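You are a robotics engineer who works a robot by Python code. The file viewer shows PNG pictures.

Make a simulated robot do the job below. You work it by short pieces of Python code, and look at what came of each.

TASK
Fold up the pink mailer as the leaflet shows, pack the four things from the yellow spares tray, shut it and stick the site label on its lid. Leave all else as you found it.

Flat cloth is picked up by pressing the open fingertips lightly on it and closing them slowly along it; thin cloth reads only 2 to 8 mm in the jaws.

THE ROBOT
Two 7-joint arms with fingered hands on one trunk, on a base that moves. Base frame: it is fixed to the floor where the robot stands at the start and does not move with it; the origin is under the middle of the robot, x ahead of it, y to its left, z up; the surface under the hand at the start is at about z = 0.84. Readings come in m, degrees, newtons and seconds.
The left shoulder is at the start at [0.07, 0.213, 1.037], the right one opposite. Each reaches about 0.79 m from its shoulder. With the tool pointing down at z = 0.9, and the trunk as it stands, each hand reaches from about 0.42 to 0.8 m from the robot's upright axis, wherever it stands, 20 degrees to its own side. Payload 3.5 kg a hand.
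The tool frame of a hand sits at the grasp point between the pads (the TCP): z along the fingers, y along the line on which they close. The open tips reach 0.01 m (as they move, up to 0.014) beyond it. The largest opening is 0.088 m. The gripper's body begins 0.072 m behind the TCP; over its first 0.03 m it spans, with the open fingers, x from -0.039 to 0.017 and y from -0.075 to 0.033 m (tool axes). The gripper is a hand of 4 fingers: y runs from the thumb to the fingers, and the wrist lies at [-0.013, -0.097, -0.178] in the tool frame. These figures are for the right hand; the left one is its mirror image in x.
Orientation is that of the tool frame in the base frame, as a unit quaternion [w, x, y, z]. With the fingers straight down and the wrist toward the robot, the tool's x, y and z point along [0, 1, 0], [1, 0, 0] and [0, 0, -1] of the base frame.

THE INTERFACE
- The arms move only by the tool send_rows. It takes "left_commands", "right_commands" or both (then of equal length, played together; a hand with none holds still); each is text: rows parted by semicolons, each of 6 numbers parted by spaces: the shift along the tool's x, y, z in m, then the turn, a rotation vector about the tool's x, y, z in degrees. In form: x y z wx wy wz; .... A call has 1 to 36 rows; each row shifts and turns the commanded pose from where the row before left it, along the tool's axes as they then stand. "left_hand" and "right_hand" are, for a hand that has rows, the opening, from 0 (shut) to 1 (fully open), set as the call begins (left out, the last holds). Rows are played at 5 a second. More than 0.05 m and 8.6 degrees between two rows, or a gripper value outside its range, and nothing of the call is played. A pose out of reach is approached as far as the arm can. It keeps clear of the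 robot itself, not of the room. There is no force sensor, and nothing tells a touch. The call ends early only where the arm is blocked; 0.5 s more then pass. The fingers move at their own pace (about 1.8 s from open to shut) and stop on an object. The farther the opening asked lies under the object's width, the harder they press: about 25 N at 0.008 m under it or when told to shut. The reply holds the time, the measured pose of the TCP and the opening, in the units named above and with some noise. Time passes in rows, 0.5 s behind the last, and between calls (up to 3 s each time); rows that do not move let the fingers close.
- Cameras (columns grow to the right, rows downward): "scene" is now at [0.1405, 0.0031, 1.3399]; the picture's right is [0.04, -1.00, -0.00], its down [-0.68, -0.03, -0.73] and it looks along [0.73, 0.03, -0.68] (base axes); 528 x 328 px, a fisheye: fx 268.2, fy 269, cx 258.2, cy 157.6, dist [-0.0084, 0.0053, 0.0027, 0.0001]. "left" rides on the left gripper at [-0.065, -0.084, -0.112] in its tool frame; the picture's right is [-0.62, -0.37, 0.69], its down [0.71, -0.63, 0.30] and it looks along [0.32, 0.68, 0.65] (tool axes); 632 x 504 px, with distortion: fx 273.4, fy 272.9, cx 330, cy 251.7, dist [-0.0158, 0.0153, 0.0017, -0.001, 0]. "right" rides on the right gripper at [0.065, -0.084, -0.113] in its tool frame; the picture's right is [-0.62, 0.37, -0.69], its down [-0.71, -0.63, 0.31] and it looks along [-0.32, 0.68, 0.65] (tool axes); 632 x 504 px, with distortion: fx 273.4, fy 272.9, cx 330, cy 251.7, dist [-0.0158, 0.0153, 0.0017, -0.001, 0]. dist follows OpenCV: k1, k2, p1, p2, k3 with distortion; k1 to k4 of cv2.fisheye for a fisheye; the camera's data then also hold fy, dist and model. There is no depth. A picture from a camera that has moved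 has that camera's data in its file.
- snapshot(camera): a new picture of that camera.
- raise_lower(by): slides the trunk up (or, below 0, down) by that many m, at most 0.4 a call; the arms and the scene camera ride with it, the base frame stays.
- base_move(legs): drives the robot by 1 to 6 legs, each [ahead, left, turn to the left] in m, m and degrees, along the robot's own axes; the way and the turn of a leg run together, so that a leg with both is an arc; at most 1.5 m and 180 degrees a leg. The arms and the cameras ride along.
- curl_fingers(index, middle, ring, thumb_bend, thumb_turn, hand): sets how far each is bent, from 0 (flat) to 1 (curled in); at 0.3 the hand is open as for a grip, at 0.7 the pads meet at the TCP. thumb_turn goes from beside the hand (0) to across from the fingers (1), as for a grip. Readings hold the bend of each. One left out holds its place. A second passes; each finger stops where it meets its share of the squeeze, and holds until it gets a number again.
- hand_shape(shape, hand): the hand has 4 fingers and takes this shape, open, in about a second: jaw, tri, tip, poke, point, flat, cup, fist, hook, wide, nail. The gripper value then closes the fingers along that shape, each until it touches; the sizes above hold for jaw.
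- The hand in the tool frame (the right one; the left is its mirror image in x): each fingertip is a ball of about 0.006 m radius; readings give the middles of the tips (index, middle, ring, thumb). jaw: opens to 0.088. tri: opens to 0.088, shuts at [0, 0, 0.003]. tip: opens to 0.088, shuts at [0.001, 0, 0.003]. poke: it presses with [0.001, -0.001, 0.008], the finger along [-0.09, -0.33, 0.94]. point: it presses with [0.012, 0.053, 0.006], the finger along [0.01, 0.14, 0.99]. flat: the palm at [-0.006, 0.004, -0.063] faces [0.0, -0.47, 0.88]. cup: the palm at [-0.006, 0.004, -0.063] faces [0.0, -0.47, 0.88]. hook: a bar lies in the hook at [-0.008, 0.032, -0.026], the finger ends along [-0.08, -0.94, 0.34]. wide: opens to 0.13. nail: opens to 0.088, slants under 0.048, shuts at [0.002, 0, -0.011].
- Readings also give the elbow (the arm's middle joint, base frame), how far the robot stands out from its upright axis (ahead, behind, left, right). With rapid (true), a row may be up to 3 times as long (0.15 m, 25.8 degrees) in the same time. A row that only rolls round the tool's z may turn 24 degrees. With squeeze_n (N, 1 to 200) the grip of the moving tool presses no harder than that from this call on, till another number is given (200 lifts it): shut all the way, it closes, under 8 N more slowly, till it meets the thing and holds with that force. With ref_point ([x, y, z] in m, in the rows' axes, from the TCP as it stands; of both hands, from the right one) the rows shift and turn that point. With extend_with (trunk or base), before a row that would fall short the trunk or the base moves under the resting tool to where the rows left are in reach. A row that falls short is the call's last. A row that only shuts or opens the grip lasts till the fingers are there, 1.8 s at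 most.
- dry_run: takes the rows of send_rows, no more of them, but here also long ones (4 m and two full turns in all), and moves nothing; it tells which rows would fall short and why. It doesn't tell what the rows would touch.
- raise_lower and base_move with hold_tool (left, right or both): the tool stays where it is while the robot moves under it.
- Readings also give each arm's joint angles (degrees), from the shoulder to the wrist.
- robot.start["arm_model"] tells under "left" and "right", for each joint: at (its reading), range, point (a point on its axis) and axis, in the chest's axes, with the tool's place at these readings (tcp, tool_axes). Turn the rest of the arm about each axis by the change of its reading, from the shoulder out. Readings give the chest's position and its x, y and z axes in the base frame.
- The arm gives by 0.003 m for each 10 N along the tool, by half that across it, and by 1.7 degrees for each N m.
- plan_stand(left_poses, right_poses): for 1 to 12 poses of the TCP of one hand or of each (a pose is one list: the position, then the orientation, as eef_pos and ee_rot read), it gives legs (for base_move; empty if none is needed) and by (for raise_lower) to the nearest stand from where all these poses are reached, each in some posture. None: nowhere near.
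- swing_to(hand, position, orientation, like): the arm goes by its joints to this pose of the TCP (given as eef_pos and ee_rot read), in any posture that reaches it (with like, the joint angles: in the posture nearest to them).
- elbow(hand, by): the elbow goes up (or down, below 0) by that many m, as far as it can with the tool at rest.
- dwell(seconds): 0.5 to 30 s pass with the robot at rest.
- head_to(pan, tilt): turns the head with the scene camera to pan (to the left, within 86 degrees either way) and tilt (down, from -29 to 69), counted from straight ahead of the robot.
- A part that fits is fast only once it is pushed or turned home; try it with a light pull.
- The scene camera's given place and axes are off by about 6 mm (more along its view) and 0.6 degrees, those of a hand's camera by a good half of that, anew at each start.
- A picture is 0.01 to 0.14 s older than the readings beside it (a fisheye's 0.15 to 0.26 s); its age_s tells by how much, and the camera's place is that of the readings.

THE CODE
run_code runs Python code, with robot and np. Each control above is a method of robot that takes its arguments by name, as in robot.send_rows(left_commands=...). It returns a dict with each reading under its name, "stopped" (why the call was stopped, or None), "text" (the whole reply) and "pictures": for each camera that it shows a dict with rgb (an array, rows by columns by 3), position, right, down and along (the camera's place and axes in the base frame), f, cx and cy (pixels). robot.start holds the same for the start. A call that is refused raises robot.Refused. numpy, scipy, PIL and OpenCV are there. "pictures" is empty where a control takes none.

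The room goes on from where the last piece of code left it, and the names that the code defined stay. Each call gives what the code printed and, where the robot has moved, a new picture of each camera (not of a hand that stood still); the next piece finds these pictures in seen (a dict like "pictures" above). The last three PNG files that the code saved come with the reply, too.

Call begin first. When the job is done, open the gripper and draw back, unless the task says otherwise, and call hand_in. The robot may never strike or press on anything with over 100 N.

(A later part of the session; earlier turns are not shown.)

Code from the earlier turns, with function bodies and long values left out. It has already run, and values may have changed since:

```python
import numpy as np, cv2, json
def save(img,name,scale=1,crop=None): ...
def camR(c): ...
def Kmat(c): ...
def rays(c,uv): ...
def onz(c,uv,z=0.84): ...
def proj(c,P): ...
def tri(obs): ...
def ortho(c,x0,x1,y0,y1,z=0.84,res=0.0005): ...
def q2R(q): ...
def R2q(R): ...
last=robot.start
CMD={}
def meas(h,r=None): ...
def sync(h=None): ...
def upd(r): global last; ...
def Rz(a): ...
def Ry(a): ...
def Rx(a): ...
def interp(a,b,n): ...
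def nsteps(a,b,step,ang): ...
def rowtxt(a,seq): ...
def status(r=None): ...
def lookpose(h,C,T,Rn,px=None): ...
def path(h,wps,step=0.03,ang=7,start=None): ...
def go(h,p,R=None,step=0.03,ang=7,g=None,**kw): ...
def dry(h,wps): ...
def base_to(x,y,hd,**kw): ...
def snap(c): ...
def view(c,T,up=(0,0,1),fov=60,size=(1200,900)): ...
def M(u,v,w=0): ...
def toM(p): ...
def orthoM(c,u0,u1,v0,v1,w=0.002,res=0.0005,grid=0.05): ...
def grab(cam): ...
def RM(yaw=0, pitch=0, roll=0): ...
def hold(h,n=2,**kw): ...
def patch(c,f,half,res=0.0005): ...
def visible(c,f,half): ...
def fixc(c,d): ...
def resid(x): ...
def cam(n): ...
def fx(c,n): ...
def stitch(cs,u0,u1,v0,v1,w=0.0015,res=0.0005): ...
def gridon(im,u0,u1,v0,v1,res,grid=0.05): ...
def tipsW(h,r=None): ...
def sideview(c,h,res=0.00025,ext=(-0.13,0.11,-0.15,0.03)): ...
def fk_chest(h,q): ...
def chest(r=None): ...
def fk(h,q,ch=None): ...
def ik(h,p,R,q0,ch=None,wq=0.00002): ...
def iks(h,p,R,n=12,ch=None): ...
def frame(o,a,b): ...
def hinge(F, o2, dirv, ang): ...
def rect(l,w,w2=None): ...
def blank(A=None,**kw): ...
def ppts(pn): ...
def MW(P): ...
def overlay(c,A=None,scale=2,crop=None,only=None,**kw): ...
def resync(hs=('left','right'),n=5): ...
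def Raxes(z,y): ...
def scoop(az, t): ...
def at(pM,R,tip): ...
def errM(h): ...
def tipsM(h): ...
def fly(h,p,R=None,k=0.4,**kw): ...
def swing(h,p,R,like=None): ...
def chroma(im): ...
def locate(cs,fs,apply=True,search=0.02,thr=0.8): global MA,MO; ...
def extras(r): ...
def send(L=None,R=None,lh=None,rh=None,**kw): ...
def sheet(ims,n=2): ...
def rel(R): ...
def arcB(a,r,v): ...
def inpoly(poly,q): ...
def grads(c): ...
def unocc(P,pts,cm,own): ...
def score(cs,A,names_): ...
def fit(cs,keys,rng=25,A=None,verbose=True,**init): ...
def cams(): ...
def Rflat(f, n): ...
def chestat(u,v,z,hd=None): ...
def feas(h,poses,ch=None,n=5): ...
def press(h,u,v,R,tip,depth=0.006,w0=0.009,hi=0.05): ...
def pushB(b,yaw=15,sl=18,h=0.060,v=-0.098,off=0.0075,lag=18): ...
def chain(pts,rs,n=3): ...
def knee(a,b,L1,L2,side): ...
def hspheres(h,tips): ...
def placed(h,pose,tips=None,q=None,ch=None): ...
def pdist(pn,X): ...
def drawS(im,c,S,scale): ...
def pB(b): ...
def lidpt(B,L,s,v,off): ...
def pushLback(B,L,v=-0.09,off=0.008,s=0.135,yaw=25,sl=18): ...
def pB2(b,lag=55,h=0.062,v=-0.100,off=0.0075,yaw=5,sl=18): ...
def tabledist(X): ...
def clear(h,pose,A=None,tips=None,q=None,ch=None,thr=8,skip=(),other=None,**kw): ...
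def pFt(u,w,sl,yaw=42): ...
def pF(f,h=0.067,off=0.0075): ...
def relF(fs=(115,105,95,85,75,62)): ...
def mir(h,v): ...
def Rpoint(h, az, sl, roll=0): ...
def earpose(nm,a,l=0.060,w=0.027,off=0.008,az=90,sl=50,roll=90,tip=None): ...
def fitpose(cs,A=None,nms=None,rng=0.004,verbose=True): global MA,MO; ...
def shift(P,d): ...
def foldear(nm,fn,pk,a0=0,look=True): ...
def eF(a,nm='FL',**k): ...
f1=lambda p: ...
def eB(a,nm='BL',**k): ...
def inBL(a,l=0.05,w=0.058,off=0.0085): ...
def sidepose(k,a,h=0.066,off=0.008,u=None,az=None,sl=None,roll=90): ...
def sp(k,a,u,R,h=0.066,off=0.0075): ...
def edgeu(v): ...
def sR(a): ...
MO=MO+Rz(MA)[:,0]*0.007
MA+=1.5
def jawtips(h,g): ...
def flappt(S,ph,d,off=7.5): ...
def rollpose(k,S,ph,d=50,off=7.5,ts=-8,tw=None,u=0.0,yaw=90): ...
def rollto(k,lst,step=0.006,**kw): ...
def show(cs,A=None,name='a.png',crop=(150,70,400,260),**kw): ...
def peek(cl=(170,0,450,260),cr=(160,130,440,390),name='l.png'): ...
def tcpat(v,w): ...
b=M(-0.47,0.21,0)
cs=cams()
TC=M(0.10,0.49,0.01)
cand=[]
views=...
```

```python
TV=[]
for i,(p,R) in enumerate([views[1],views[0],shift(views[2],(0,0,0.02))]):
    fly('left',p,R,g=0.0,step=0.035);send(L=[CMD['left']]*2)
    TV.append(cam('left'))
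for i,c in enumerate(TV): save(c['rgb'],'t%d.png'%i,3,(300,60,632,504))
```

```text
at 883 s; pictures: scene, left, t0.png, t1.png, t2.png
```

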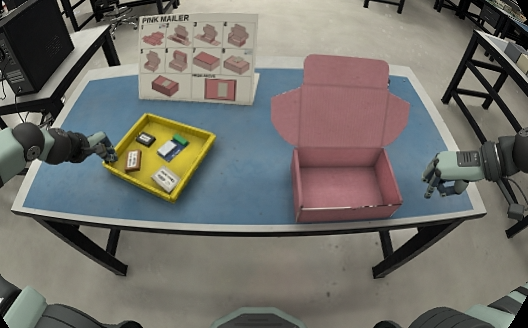

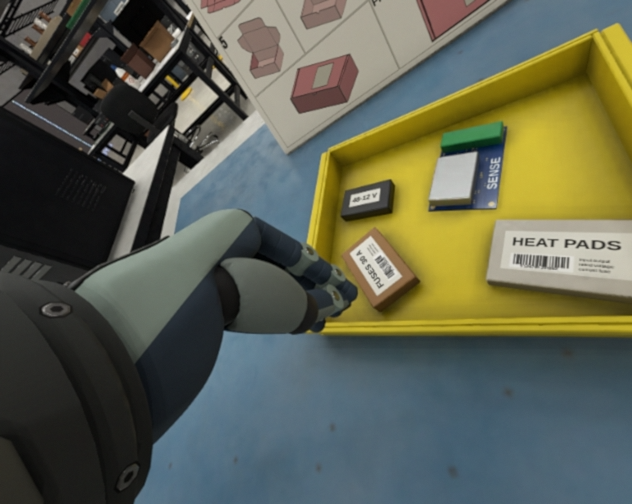

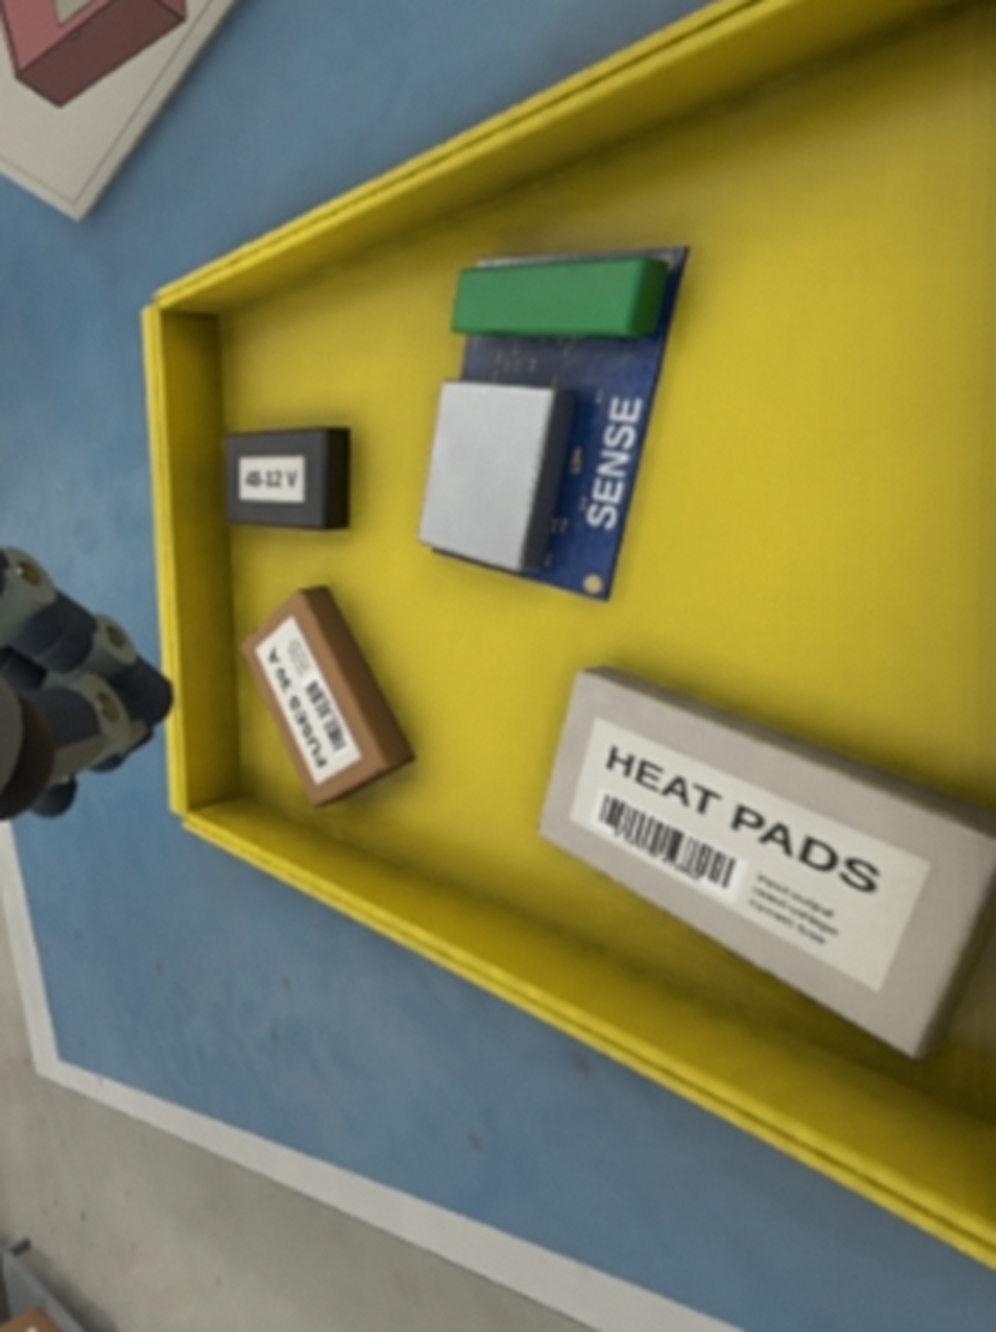

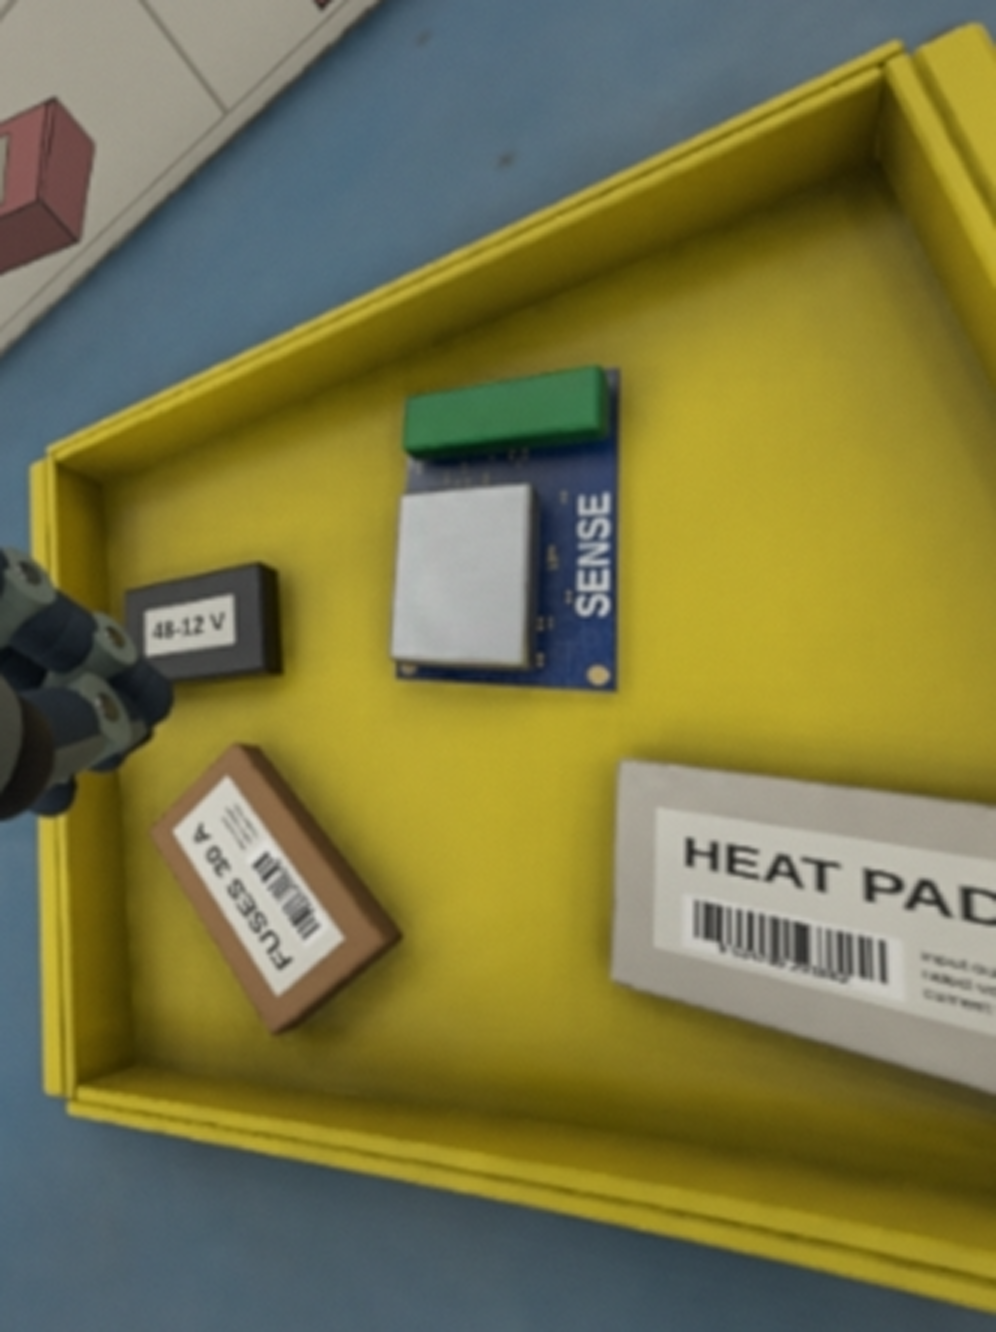

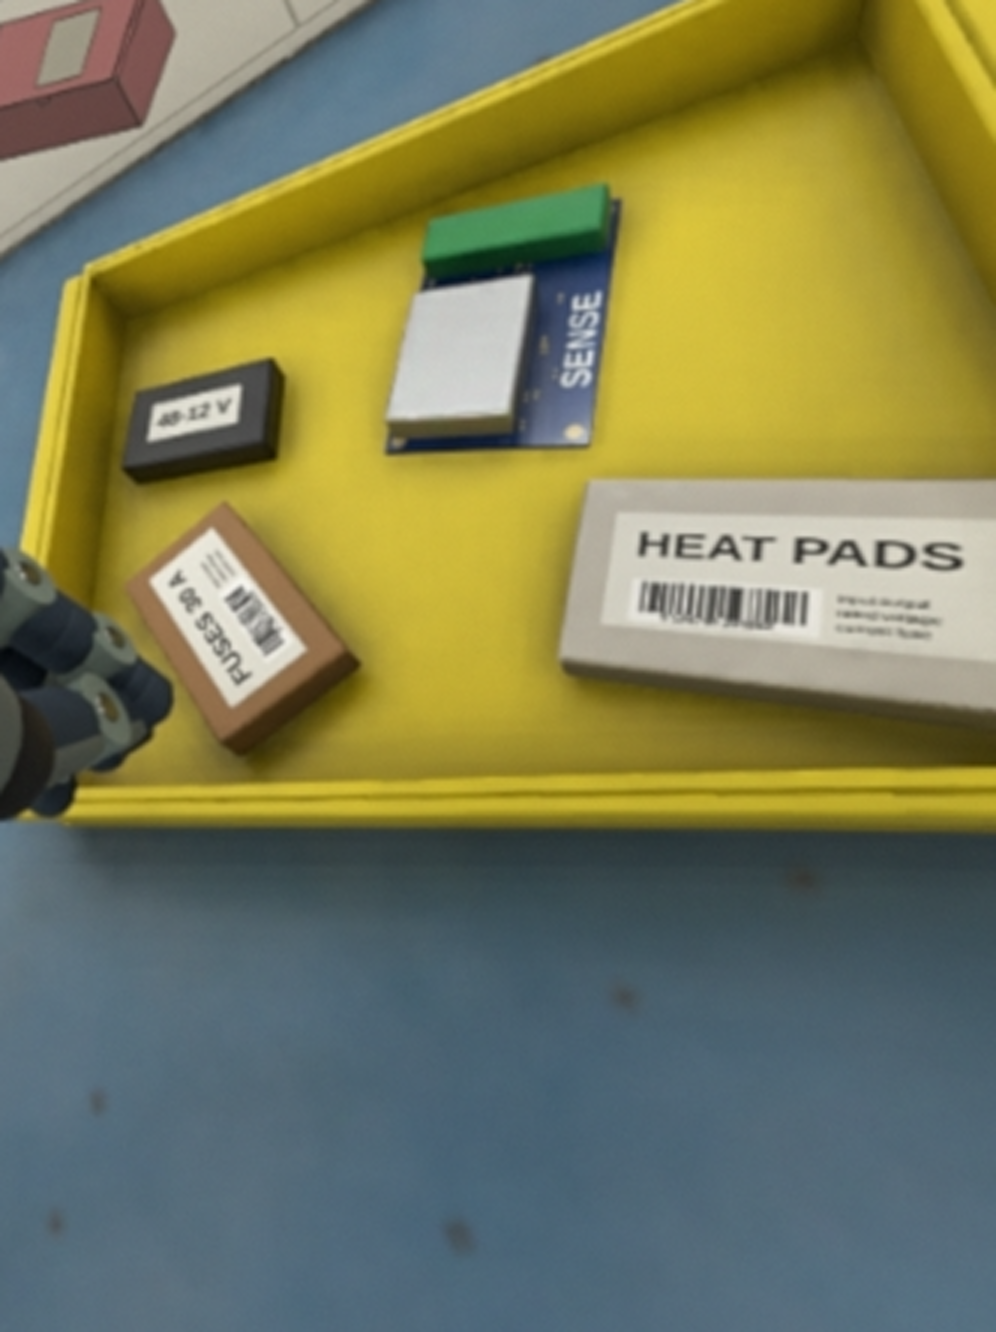

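```python
def T3(*px):
    obs=[(c,(300+(p[0]+.5)/3-.5,60+(p[1]+.5)/3-.5)) for c,p in zip(TV,px) if p is not None]
    p,r=tri(obs);return (toM(p)*1000).round(1),float(np.abs(np.array(r)).max())
PT=dict(
hTL=[(583,670),(620,762),(588,480)],hBL=[(540,831),(612,979),(561,660)],
f1=[(303,590),(236,745),(222,503)],f2=[(242,648),(151,830),(127,586)],f3=[(313,805),(276,1034),(224,742)],f4=[(388,762),(385,940),(343,652)],
c1=[(228,435),(126,591),(136,392)],c2=[(328,428),(262,562),(274,358)],c3=[(325,528),(266,673),(264,445)],c4=[(226,523),None,(122,466)],
pBR=[(607,600),(617,691),(590,447)],pTR=[(689,247),(620,369),(621,200)],pBL=[(433,550),(396,680),(386,454)],
k1=[(443,381),(401,494),(415,292)],k2=[(555,388),(529,485),(532,275)],k3=[(522,570),(527,665),(510,415)],k4=[(419,540),(391,658),(387,421)],
g1=[(459,269),(406,397),(428,220)],g2=[(643,257),(602,365),(608,183)],g3=[(628,337),(600,432),(603,229)],g4=[(452,331),(404,451),(423,262)],
A0=[(219,316),(103,485),(126,318)],C0=[(241,794),(133,1065),None],B0=[None,(878,158),(861,42)],A1=[(162,309),(57,463),(92,276)],C1=[(188,811),(78,1087),None])
Q={}
for k,v in PT.items():
    Q[k],e=T3(*v);print(k,Q[k],e)
sheetims=[orthoM(c,-0.06,0.30,0.31,0.67,w=0.019,res=0.0005) for c in (TV[0],cs[0])]
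save(np.hstack(sheetims),'o.png')
```

```text
hTL [ 76.3 471.3  14. ] 2.3
hBL [ 37.5 501.   13.7] 1.9
f1 [130.6 559.4  16.5] 1.5
f2 [120.7 600.   18.7] 1.2
f3 [ 55.  586.4  18.1] 0.5
f4 [ 64.2 545.7  15.7] 0.7
c1 [202.7 573.1  15.7] 0.9
c2 [177.1 522.7  15.3] 0.8
c3 [145.9 539.8  14.4] 0.6
c4 [169.7 587.4  18.2] 0.7
pBR [ 91.9 463.4   3.7] 1.3
pTR [162.7 412.    4.3] 2.1
pBL [124.4 508.7   4.3] 0.9
k1 [165.8 475.   16.4] 1.2
k2 [146.  447.4  15.1] 1.7
k3 [106.1 475.7  14.6] 1.4
k4 [126.8 503.7  15.3] 1.2
g1 [191.7 457.5  15.6] 1.1
g2 [161.4 416.   15.7] 0.8
g3 [146.6 426.5  15.7] 1.3
g4 [177.6 467.2  14.7] 1.0
A0 [256.9 567.2   6.3] 1.4
C0 [ 64.1 653.3   1. ] 0.4
B0 [169.2 344.1   1.5] 1.2
A1 [258.  567.7  33.3] 0.6
C1 [ 62.9 650.5  32. ] 0.6
at 883 s; pictures: o.png
```

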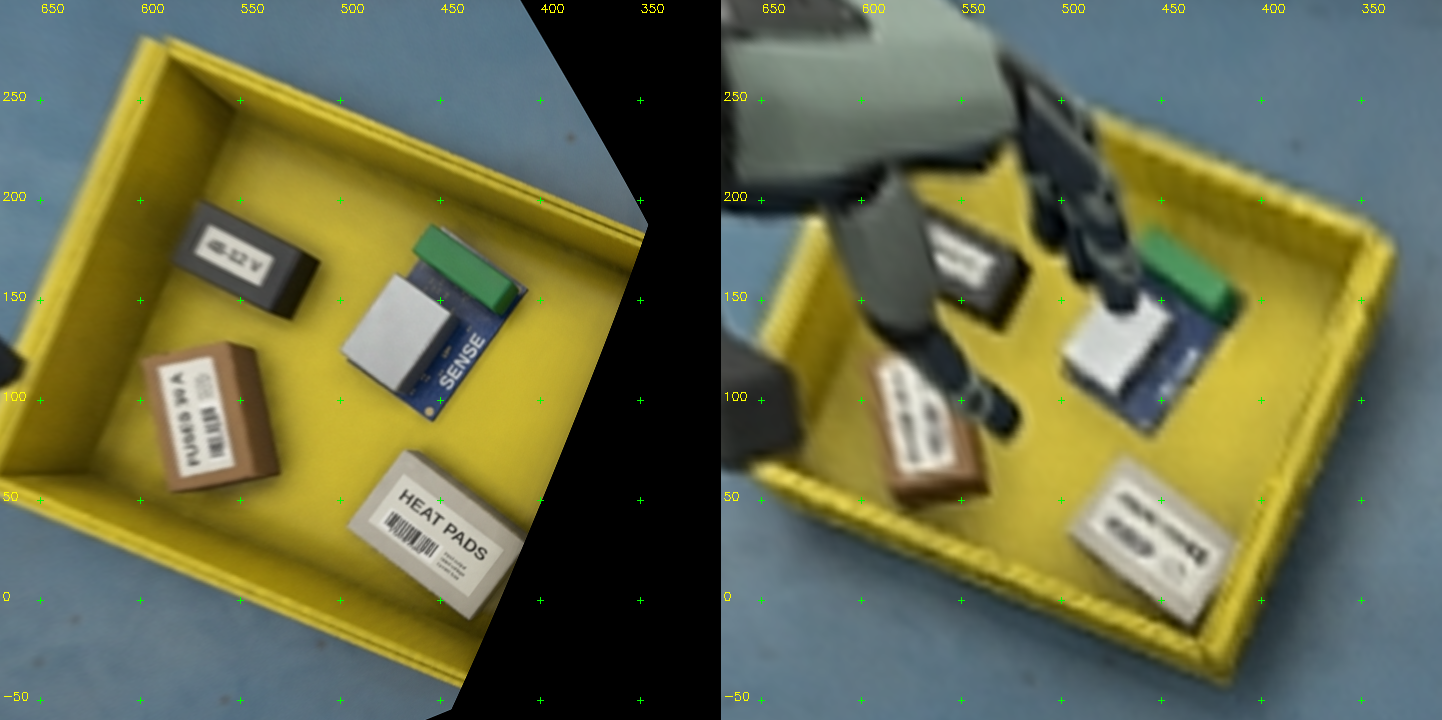

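```python
def px0(i,p): return (300+(p[0]+.5)/3-.5,60+(p[1]+.5)/3-.5)
hBR=(toM(onz(TV[0],[px0(0,(917,1058))],0.854)[0])*1000).round(1);print(hBR)
a=(Q['hTL']-Q['hBL'])[:2];b=(hBR-Q['hBL'])[:2];print(np.linalg.norm(a),np.linalg.norm(b),np.degrees(np.arctan2(*a[::-1])),np.degrees(np.arctan2(*b[::-1])))
hc=Q['hBL'][:2]+a/2+b/2;print(hc)
def dirv(a): return np.array([np.cos(np.radians(a)),np.sin(np.radians(a))])
IT={'pads':(hc,-37.2,(24.5,39.5),14),'fuse':(np.array([92.6,572.9]),11.7,(33.5,21),17),'conv':(np.array([173.9,555.8]),-26.7,(17.5,27.5),15.5),
    'pcb':(np.array([143.5,460.3]),54.2,(28,43.7),4.6),'can':(np.array([136.2,475.5]),54.4,(17.2,24.3),15.3),'green':(np.array([169.3,441.8]),54,(25.5,9),15.5)}
A_,C_,B_=np.array([257.5,567.5]),np.array([63.5,652.]),np.array([167.,343.]);D_=C_+B_-A_;print(D_)
WALLS={}
for nm,(p,q_) in dict(far=(A_,B_),left=(A_,C_),near=(C_,D_),right=(B_,D_)).items():
    e=q_-p;an=np.degrees(np.arctan2(e[1],e[0]));n=np.array([-e[1],e[0]])/np.linalg.norm(e);n*=np.sign(n@((p+q_)/2-(A_+D_)/2))
    WALLS[nm]=((p+q_)/2+n*3,an,(np.linalg.norm(e)/2+4,3),34)
def clearI(h,pose,g,items,thr=8,tips=None):
    S=placed(h,pose,jawtips(h,g) if tips is None else tips);out=[]
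    for k,v in S.items():
        X=v[:,:3]*1000
        for nm,(c,an,hs,top) in items.items():
            x=(X[:,:2]-c)@np.c_[dirv(an),dirv(an+90)];d=(np.linalg.norm(np.c_[np.maximum(np.abs(x)-hs,0),np.maximum(X[:,2]-top,0)],axis=1)-v[:,3]*1000).min()
            if d<thr: out.append((round(d),k,nm))
    return ' '.join('%s/%s:%d'%(b,c,a) for a,b,c in sorted(out))
def grip(nm,yaw,side=0,along=0,w=13,pitch=0):
    c=IT[nm][0]+dirv(yaw+90)*side+dirv(yaw)*along;return (M(c[0]/1000,c[1]/1000,w/1000),RM(yaw,pitch))
G={'can':(grip('can',54.4,side=-12,w=14.5),(34.4+14)/88),'pads':(grip('pads',-37.2,side=0,along=3,w=13),(49+13)/88),'conv':(grip('conv',-26.7,side=-5,w=13),(35+14)/88),'fuse':(grip('fuse',11.7,side=-5,w=13),(67+14)/88)}
for k,(p,g) in G.items():
    print(k,round(g,2),clearI('left',p,g,{**IT,**WALLS},thr=12));print(feas('left',[shift(p,(0,0,0.12)),p]))
PL={'can':(M(0.026,-0.058,0.0145),RM(-90,0)),'pads':(M(0.027,0.007,0.013),RM(-90,0)),'conv':(M(0.032,0.062,0.013),RM(-90,0)),'fuse':(M(-0.043,0.042,0.013),RM(-90,0))}
for k,p in PL.items():
    g=G[k][1]-6/88;print(k,clear('left',p,tips=jawtips('left',g),thr=14,skip=('base',)));print(feas('left',[shift(p,(0,0,0.12)),p]))
```

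```text
[-11.7 437.6  14. ]
48.86235769997186 80.25085669324656 -37.43275252657286 -127.81236533776345
[ 32.3  454.45]
[-27.  427.5]
can 0.55 thumb/pcb:1 index/pcb:6 middle/pcb:6 index/can:7 middle/can:7 ring/can:7 thumb/can:7 ring/pcb:8
(array([19., 20.]), array([[130.,  -4.,  11.,  78.,  43., -25.,  35.],
       [114.,  -3.,  12.,  74.,  42., -13.,  40.]]))
pads 0.7 thumb/near:0 thumb/pads:3 index/pads:9 middle/pads:9 ring/pads:9
(array([29., 38.]), array([[114.,  63.,  74., 108.,  55.,  -6., -78.],
       [ 98.,  63.,  68., 106.,  38.,   4., -86.]]))
conv 0.56 thumb/fuse:6 index/conv:7 middle/conv:7 ring/conv:7 thumb/conv:7
(array([44., 58.]), array([[126.,  34.,  18.,  66.,   7., -34., -58.],
       [109.,  35.,  21.,  62.,  -0., -25., -60.]]))
fuse 0.92 thumb/fuse:5 index/fuse:7 middle/fuse:7 ring/fuse:7 ring/left:9 index/conv:11
(array([28., 45.]), array([[142.,  42.,  21.,  99.,  36.,   0., -29.],
       [125.,  40.,  17.,  97.,  22.,  12., -28.]]))
can index/table:5 middle/table:5 ring/IR:6 thumb/table:6 middle/IR:7 ring/table:8 index/IR:9 ring/BR:10 middle/BR:11 index/BR:13 ring/SR:13 middle/SR:14
None
pads index/table:4 middle/table:4 thumb/table:4 ring/table:7
(array([7., 5.]), array([[108., -16.,  68.,  51.,  36., -38., -88.],
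       [ 94., -18.,  62.,  47.,  30., -31., -93.]]))
conv index/table:4 middle/table:4 thumb/table:4 ring/table:7 thumb/IL:9 thumb/BL:12 thumb/PL:14
(array([19., 17.]), array([[ 107.,   -4.,   74.,   63.,   42.,  -33.,  -94.],
       [  94.,   -6.,   68.,   60.,   34.,  -25., -100.]]))
fuse index/table:4 middle/table:4 thumb/table:4 ring/table:7
(array([22., 19.]), array([[112.,  -1.,  74.,  84.,  36., -22., -79.],
       [ 98.,  -4.,  66.,  81.,  29., -12., -87.]]))
at 883 s; pictures: none, as the robot has not moved
```

```python
for side,pitch,al,gap in [(0,0,3,12),(8,0,3,12),(8,-6,3,12),(12,0,3,12),(8,-10,3,12)]:
    p=grip('pads',-37.2,side=side,along=al,w=13+abs(pitch)*0.3,pitch=pitch);g=(49+gap)/88
    print(side,pitch,clearI('left',p,g,{**IT,**WALLS},thr=12),(toM(p[0]+jawtips('left',g)@p[1].T)[:,2]*1000).round(1))
allp=[G[k][0] for k in G]+list(PL.values())
for cu,cv,hd in [(-0.47,0.12,0),(-0.43,0.12,0),(-0.43,0.08,0),(-0.43,0.15,-10),(-0.43,0.10,5)]:
    ch=chestat(cu,cv,1.135,hd);o=[]
    for p in allp:
        f=feas('left',[shift(p,(0,0,0.13)),p],ch,n=4);o.append(None if f is None else int(f[0].min()))
    print(cu,cv,hd,o)
```

```text
0 0 thumb/near:1 thumb/pads:2 index/pads:9 middle/pads:9 ring/pads:9 [10.  10.  13.  10.5]
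8 0 thumb/near:3 thumb/pads:3 index/pads:9 middle/pads:9 ring/pads:9 ring/pcb:9 [10.  10.  13.  10.5]
8 -6 thumb/pads:3 thumb/near:5 index/pads:8 middle/pads:8 ring/pcb:8 ring/pads:9 [ 8.   8.  11.  16.1]
12 0 thumb/pads:3 thumb/near:4 ring/pcb:6 index/pads:9 middle/pads:9 ring/pads:9 [10.  10.  13.  10.5]
8 -10 thumb/pads:4 ring/pcb:7 thumb/near:7 index/pads:8 middle/pads:8 ring/pads:8 [ 6.7  6.7  9.7 19.9]
-0.47 0.12 0 [34, 23, 41, 26, 10, 25, 34, 36]
-0.43 0.12 0 [33, 19, 40, 17, 16, 29, 37, 34]
-0.43 0.08 0 [33, 17, 47, 16, 25, 35, 44, 29]
-0.43 0.15 -10 [26, 12, 18, 5, 24, 37, 43, 29]
-0.43 0.1 5 [28, 24, 47, 25, 13, 26, 34, 34]
at 883 s; pictures: none, as the robot has not moved
```

```python
fly('left',*shift(CMD['left'],(0.02,-0.02,0.07)))
b=M(-0.46,0.09,0);base_to(b[0],b[1],MA)
upd(robot.dwell(seconds=1.5));sync()
G['pads']=(grip('pads',-37.2,side=8,along=2.5,w=13),(49+12)/88)
p,g=G['can']
dry('left',[shift(p,(0,0,0.10)),p])
fly('left',*shift(p,(0,0,0.10)),g=g,step=0.035,ang=8)
fly('left',*shift(p,(0,0,0.035)));send(L=[CMD['left']]*2)
def drawI(c,names,scale=2,crop=None):
    im=cv2.resize(c['rgb'],None,fx=scale,fy=scale,interpolation=cv2.INTER_CUBIC)
    for nm in names:
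        ce,an,hs,top=IT[nm];P=np.array([np.r_[ce+dirv(an)*hs[0]*a+dirv(an+90)*hs[1]*b,top] for a,b in [(1,1),(1,-1),(-1,-1),(-1,1)]])/1000
        uv=(proj(c,MW(P))+.5)*scale-.5;cv2.polylines(im,[np.int32(uv*16)],True,(255,0,255),1,cv2.LINE_AA,4)
    if crop: x0,y0,x1,y1=[int(a*scale) for a in crop];im=im[y0:y1,x0:x1]
    return im
c=cam('left');save(drawI(c,IT,3,(200,130,600,470)),'l.png');status()
```

```text
every row is in reach
left pos [0.8271 0.4552 0.8903] err [-0.0005  0.0004  0.0004] angerr 0.4 open 0.0473 jaw q [117.1, 24.6, 27.5, 75.4, 54.3, 0.8, 12.6]
right pos [ 0.3522 -0.1135  1.0545] err [-0.0019 -0.0028  0.0002] angerr 0.0 open 0.0002 poke q [115.4, 92.3, 103.0, 123.2, 81.9, -40.9, -108.6]
t 890.7 base [0.1328, 0.2844, -18.2] chest [0.1349, 0.2828, 1.1368] stopped None
at 891 s; pictures: scene, right, left, l.png
```

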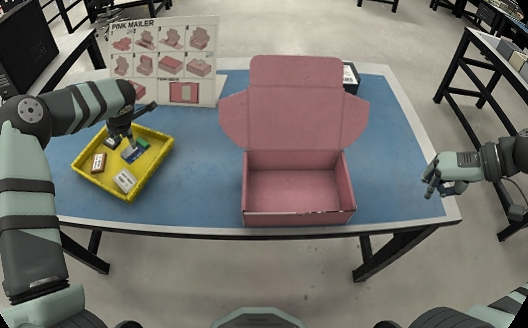

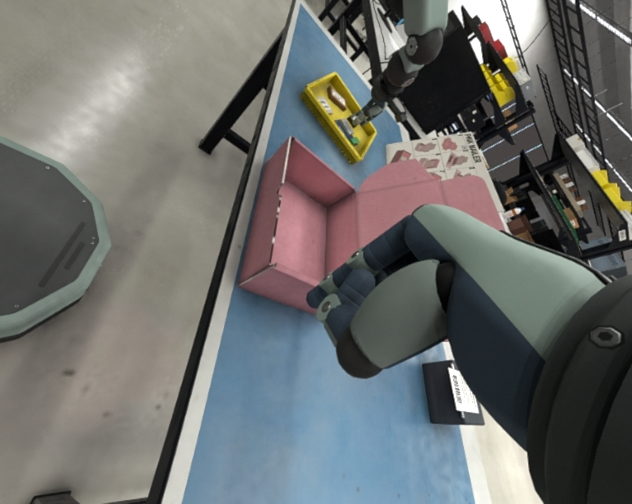

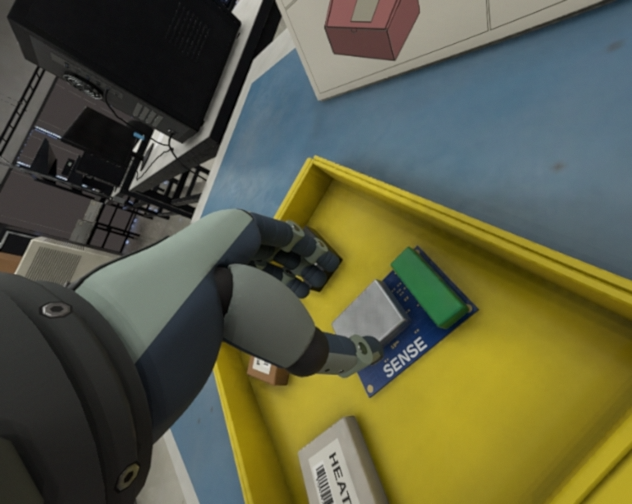

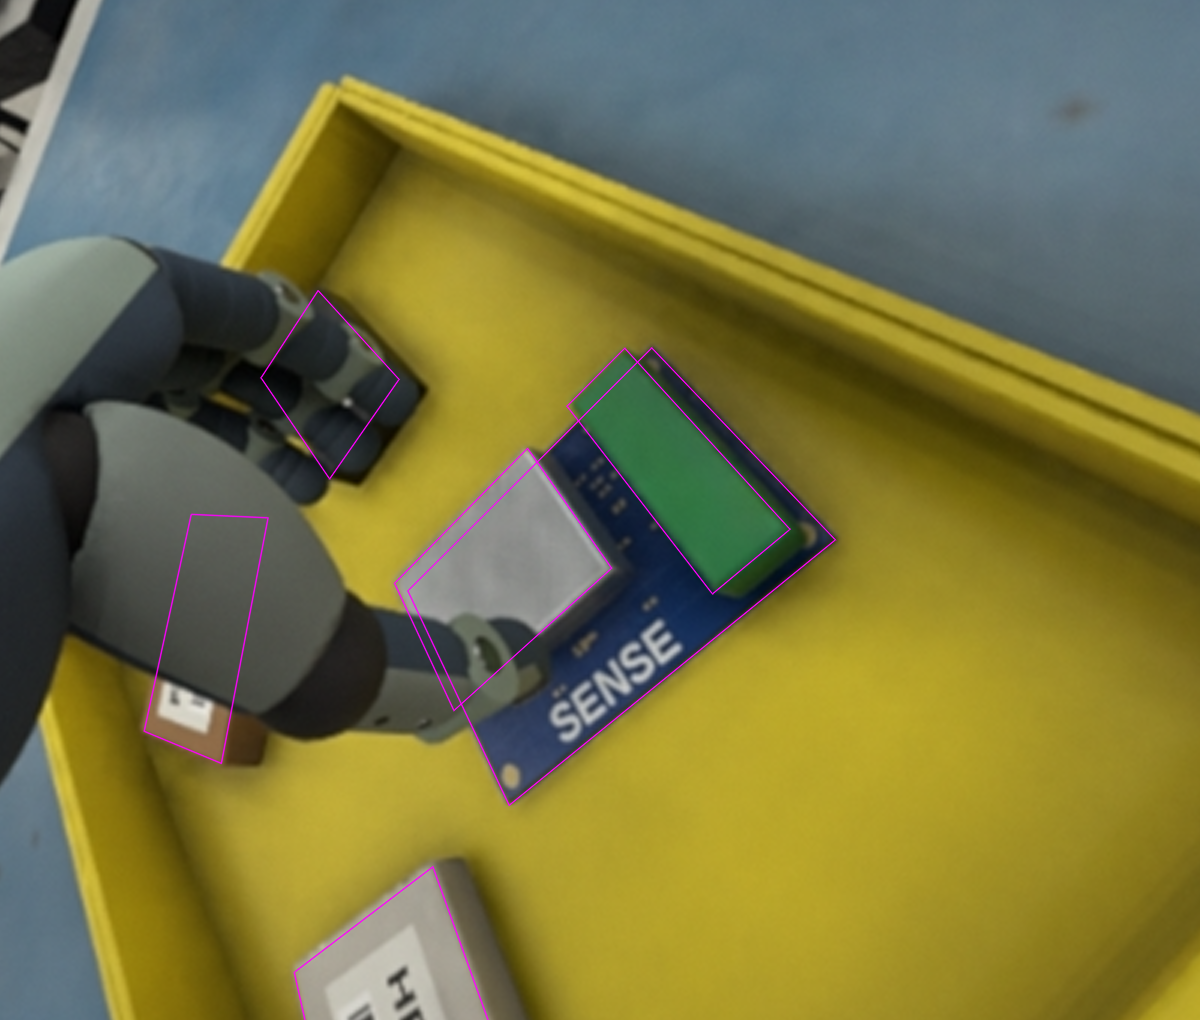

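```python
go('left',*p,step=0.006);print(errM('left'),tipsM('left').tolist())
send(L=[CMD['left']]*6,lh=0.0,squeeze_n=14);print(last['left_opening'],errM('left'),tipsM('left').tolist())
go('left',*shift(p,(0,0,0.03)),step=0.008);print(last['left_opening'])
c=cam('left');save(c['rgb'],'l.png',3,(200,130,600,470))
```

```text
[-0.3 -0.   0.8] [[167.5, 490.1, 12.9], [154.8, 498.4, 12.4], [145.5, 507.0, 15.4], [127.2, 443.2, 11.7]]
0.0285 [-0.4  0.2  1.3] [[161.1, 481.9, 12.6], [150.2, 490.5, 12.6], [138.4, 498.6, 16.0], [131.2, 449.7, 12.6]]
0.0287
at 895 s; pictures: scene, left, l.png
```

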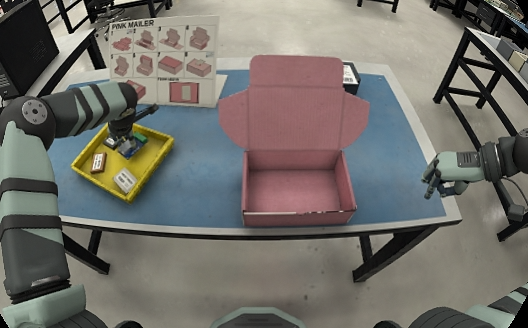

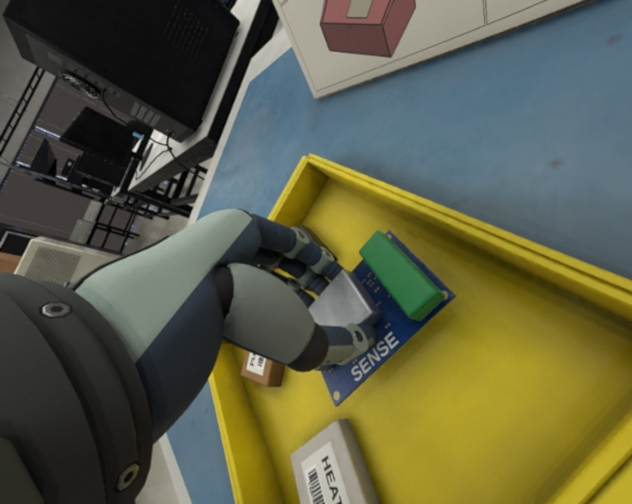

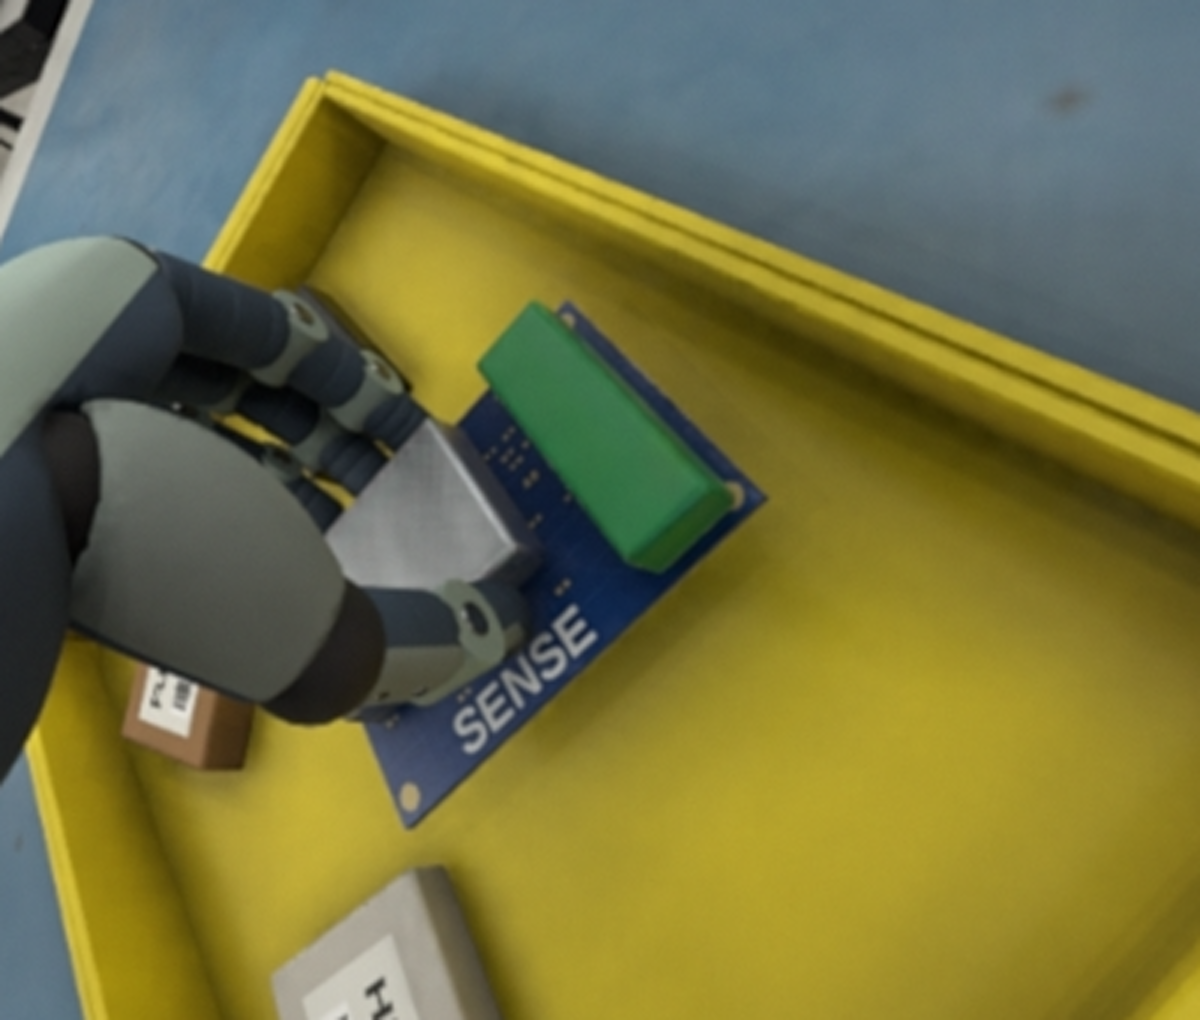

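```python
def carry(k,y0,hi=0.13,run=True):
    p0=CMD['left'];c=toM(p0[0]);pl=PL[k]
    wps=[(M(c[0],c[1],0.085),p0[1]),(M(0.01,0.26,hi),RM(max(-60,(y0-90)/2),0)),(M(0.0,0.10,hi),RM(-85,0)),(M(toM(pl[0])[0],toM(pl[0])[1],hi),pl[1]),shift(pl,(0,0,0.03))]
    rows=path('left',wps,step=0.025,ang=7)
    bad=[(i,clear('left',r,thr=12)) for i,r in enumerate(rows)];print([b for b in bad if b[1]])
    r=dry('left',wps)
    if run and 'every row' in r['text']:
        send(L=rows[:-3]);a,B=meas('left');fly('left',*rows[-4]);fly('left',*wps[-1],step=0.02)
    print(last['left_opening'],errM('left'))
carry('can',54)
cs=cams();save(cs[1]['rgb'],'l.png',3,(200,130,600,470));save(cs[0]['rgb'],'s.png',5,(220,120,380,240))
```

```text
[(0, 'index/tray:16 middle/tray:16 thumb/tray:18 ring/tray:20'), (33, 'ring/IR:10 middle/IR:11 ring/PR:11')]
every row is in reach
0.0285 [ 0.5 -0.6  0.6]
at 904 s; pictures: scene, left, l.png, s.png
```

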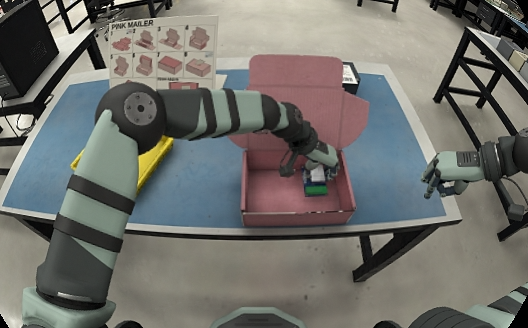

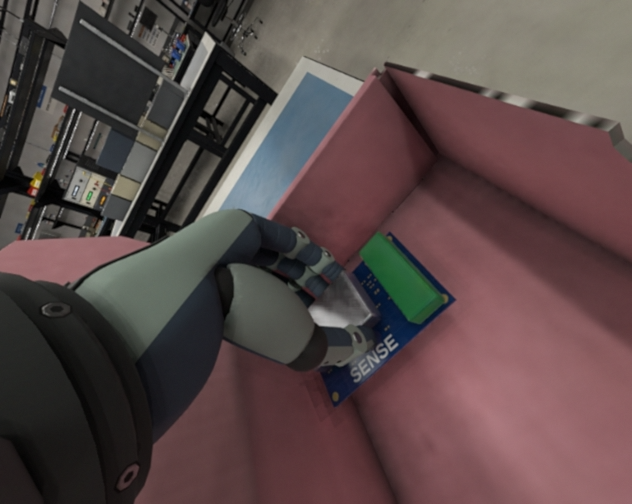

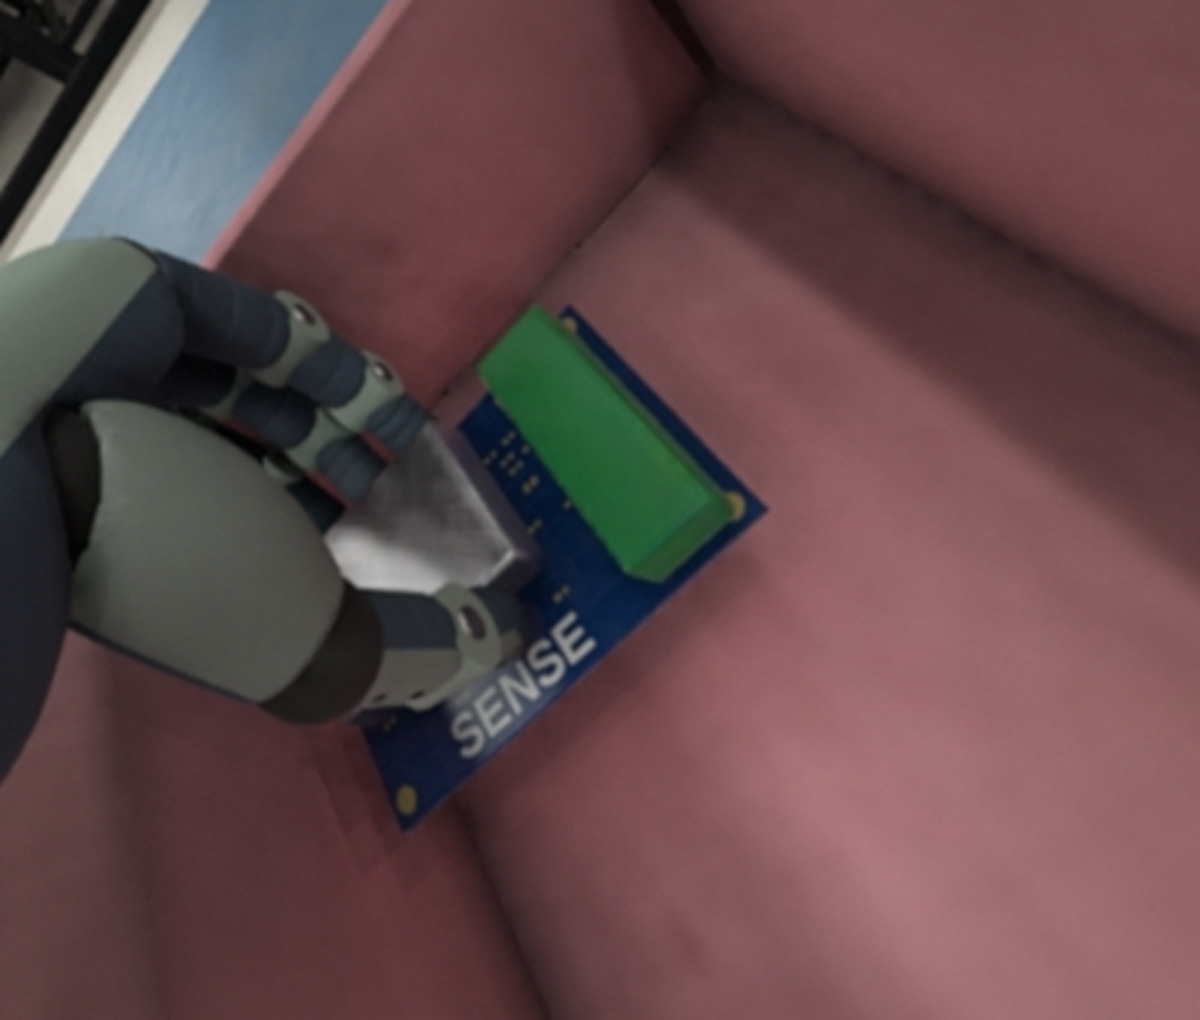

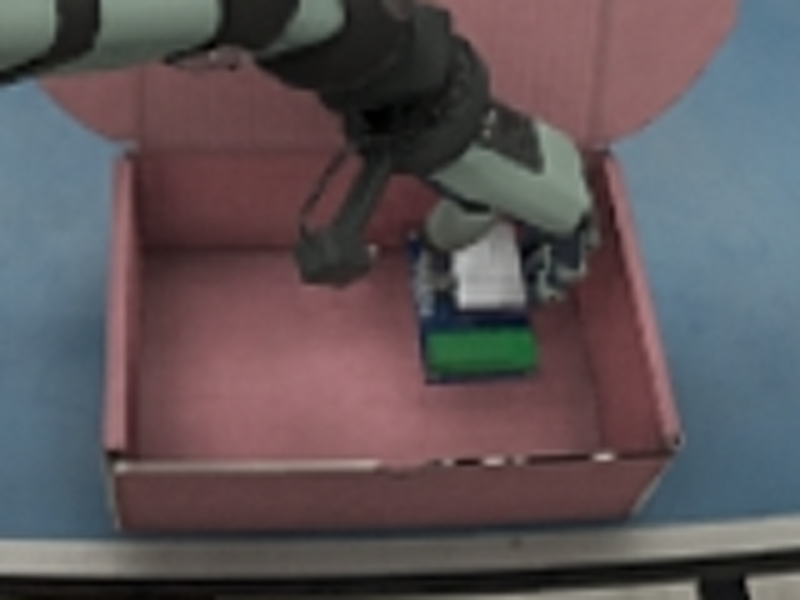

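```python
def setdown(k,g,w=None):
    pl=PL[k] if w is None else (M(*toM(PL[k][0])[:2],w),PL[k][1])
    go('left',*pl,step=0.006);print('down',errM('left'),tipsM('left')[:,2])
    send(L=[CMD['left']]*4,lh=g);print(last['left_opening'])
    go('left',*shift(pl,(0,0,0.025)),step=0.008)
    c=cam('left');fly('left',*shift(pl,(0,0,0.115)));return c
def hover(k,y):
    p,g=G[k];c=toM(p[0])
    wps=[(M(0.0,0.10,0.13),RM(-85,0)),(M(0.01,0.26,0.13),RM(max(-60,(y-90)/2),0)),shift(p,(0,0,0.08))]
    r=dry('left',wps+[p])
    send(L=path('left',wps,step=0.04,ang=8),lh=g);fly('left',*shift(p,(0,0,0.06)));fly('left',*shift(p,(0,0,0.035)));send(L=[CMD['left']]*2)
    print(errM('left'),last['left_opening'])
    return cam('left')
c1=setdown('can',0.48,0.015)
c=hover('pads',-37)
save(c1['rgb'],'l1.png',2,(200,130,600,470));save(drawI(c,['pads','fuse','conv'],3,(200,130,600,470)),'l.png')
```

```text
down [-0.7  0.7  0. ] [12.1 12.6 14.2 11.6]
0.0437
every row is in reach
[-1.2  0.6 -0.8] 0.0617
at 915 s; pictures: scene, left, l1.png, l.png
```

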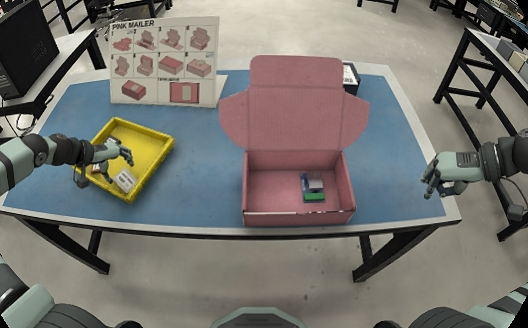

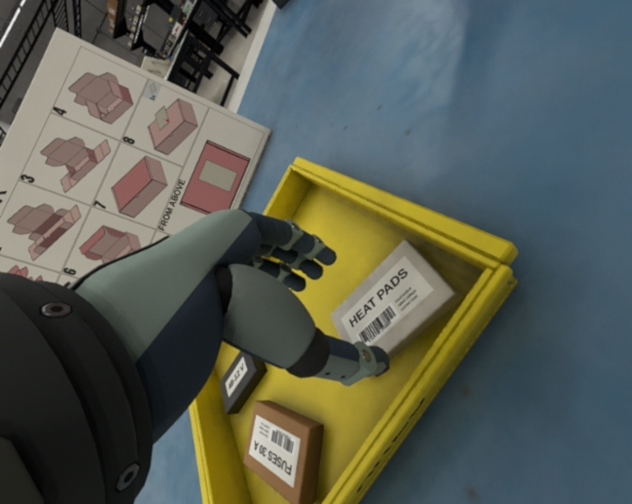

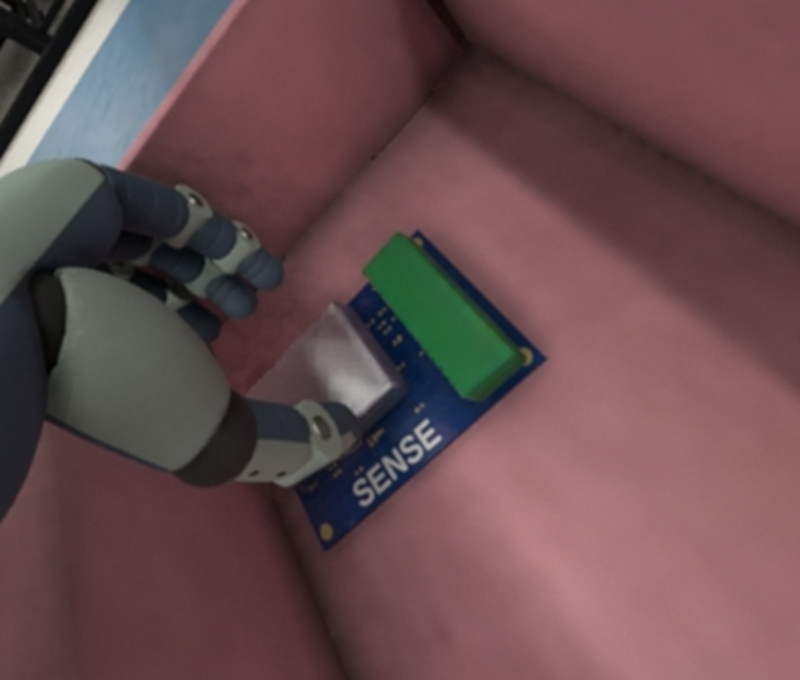

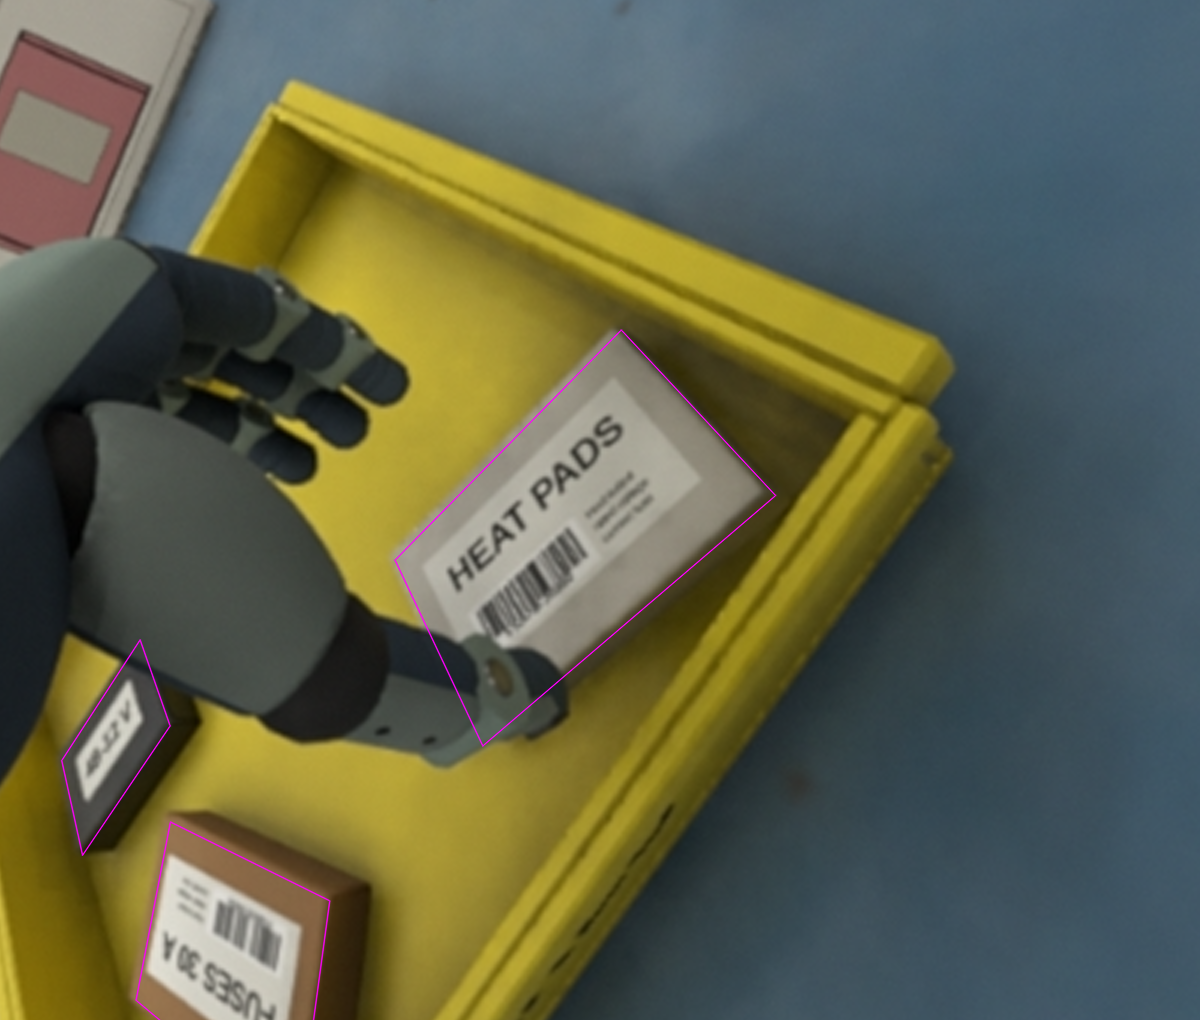

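```python
def pick(k,p):
    go('left',*p,step=0.006);print(errM('left'),tipsM('left').tolist())
    send(L=[CMD['left']]*6,lh=0.0,squeeze_n=14);print(last['left_opening'],errM('left'),tipsM('left').tolist())
    go('left',*shift(p,(0,0,0.03)),step=0.008);print(last['left_opening'])
    c=cam('left');save(c['rgb'],'l.png',3,(200,130,600,470))
p=grip('pads',-37.2,side=8,along=3,w=12.5)
pick('pads',p)
```

```text
[ 0.6 -1.2  1.9] [[65.8, 432.0, 9.9], [74.6, 443.4, 11.7], [84.3, 454.3, 14.7], [11.3, 480.6, 10.7]]
0.0433 [ 0.  -1.1  1.9] [[58.1, 437.5, 11.4], [67.4, 448.5, 11.3], [74.9, 460.1, 15.1], [14.6, 476.3, 11.3]]
0.043
at 921 s; pictures: scene, left, l.png
```

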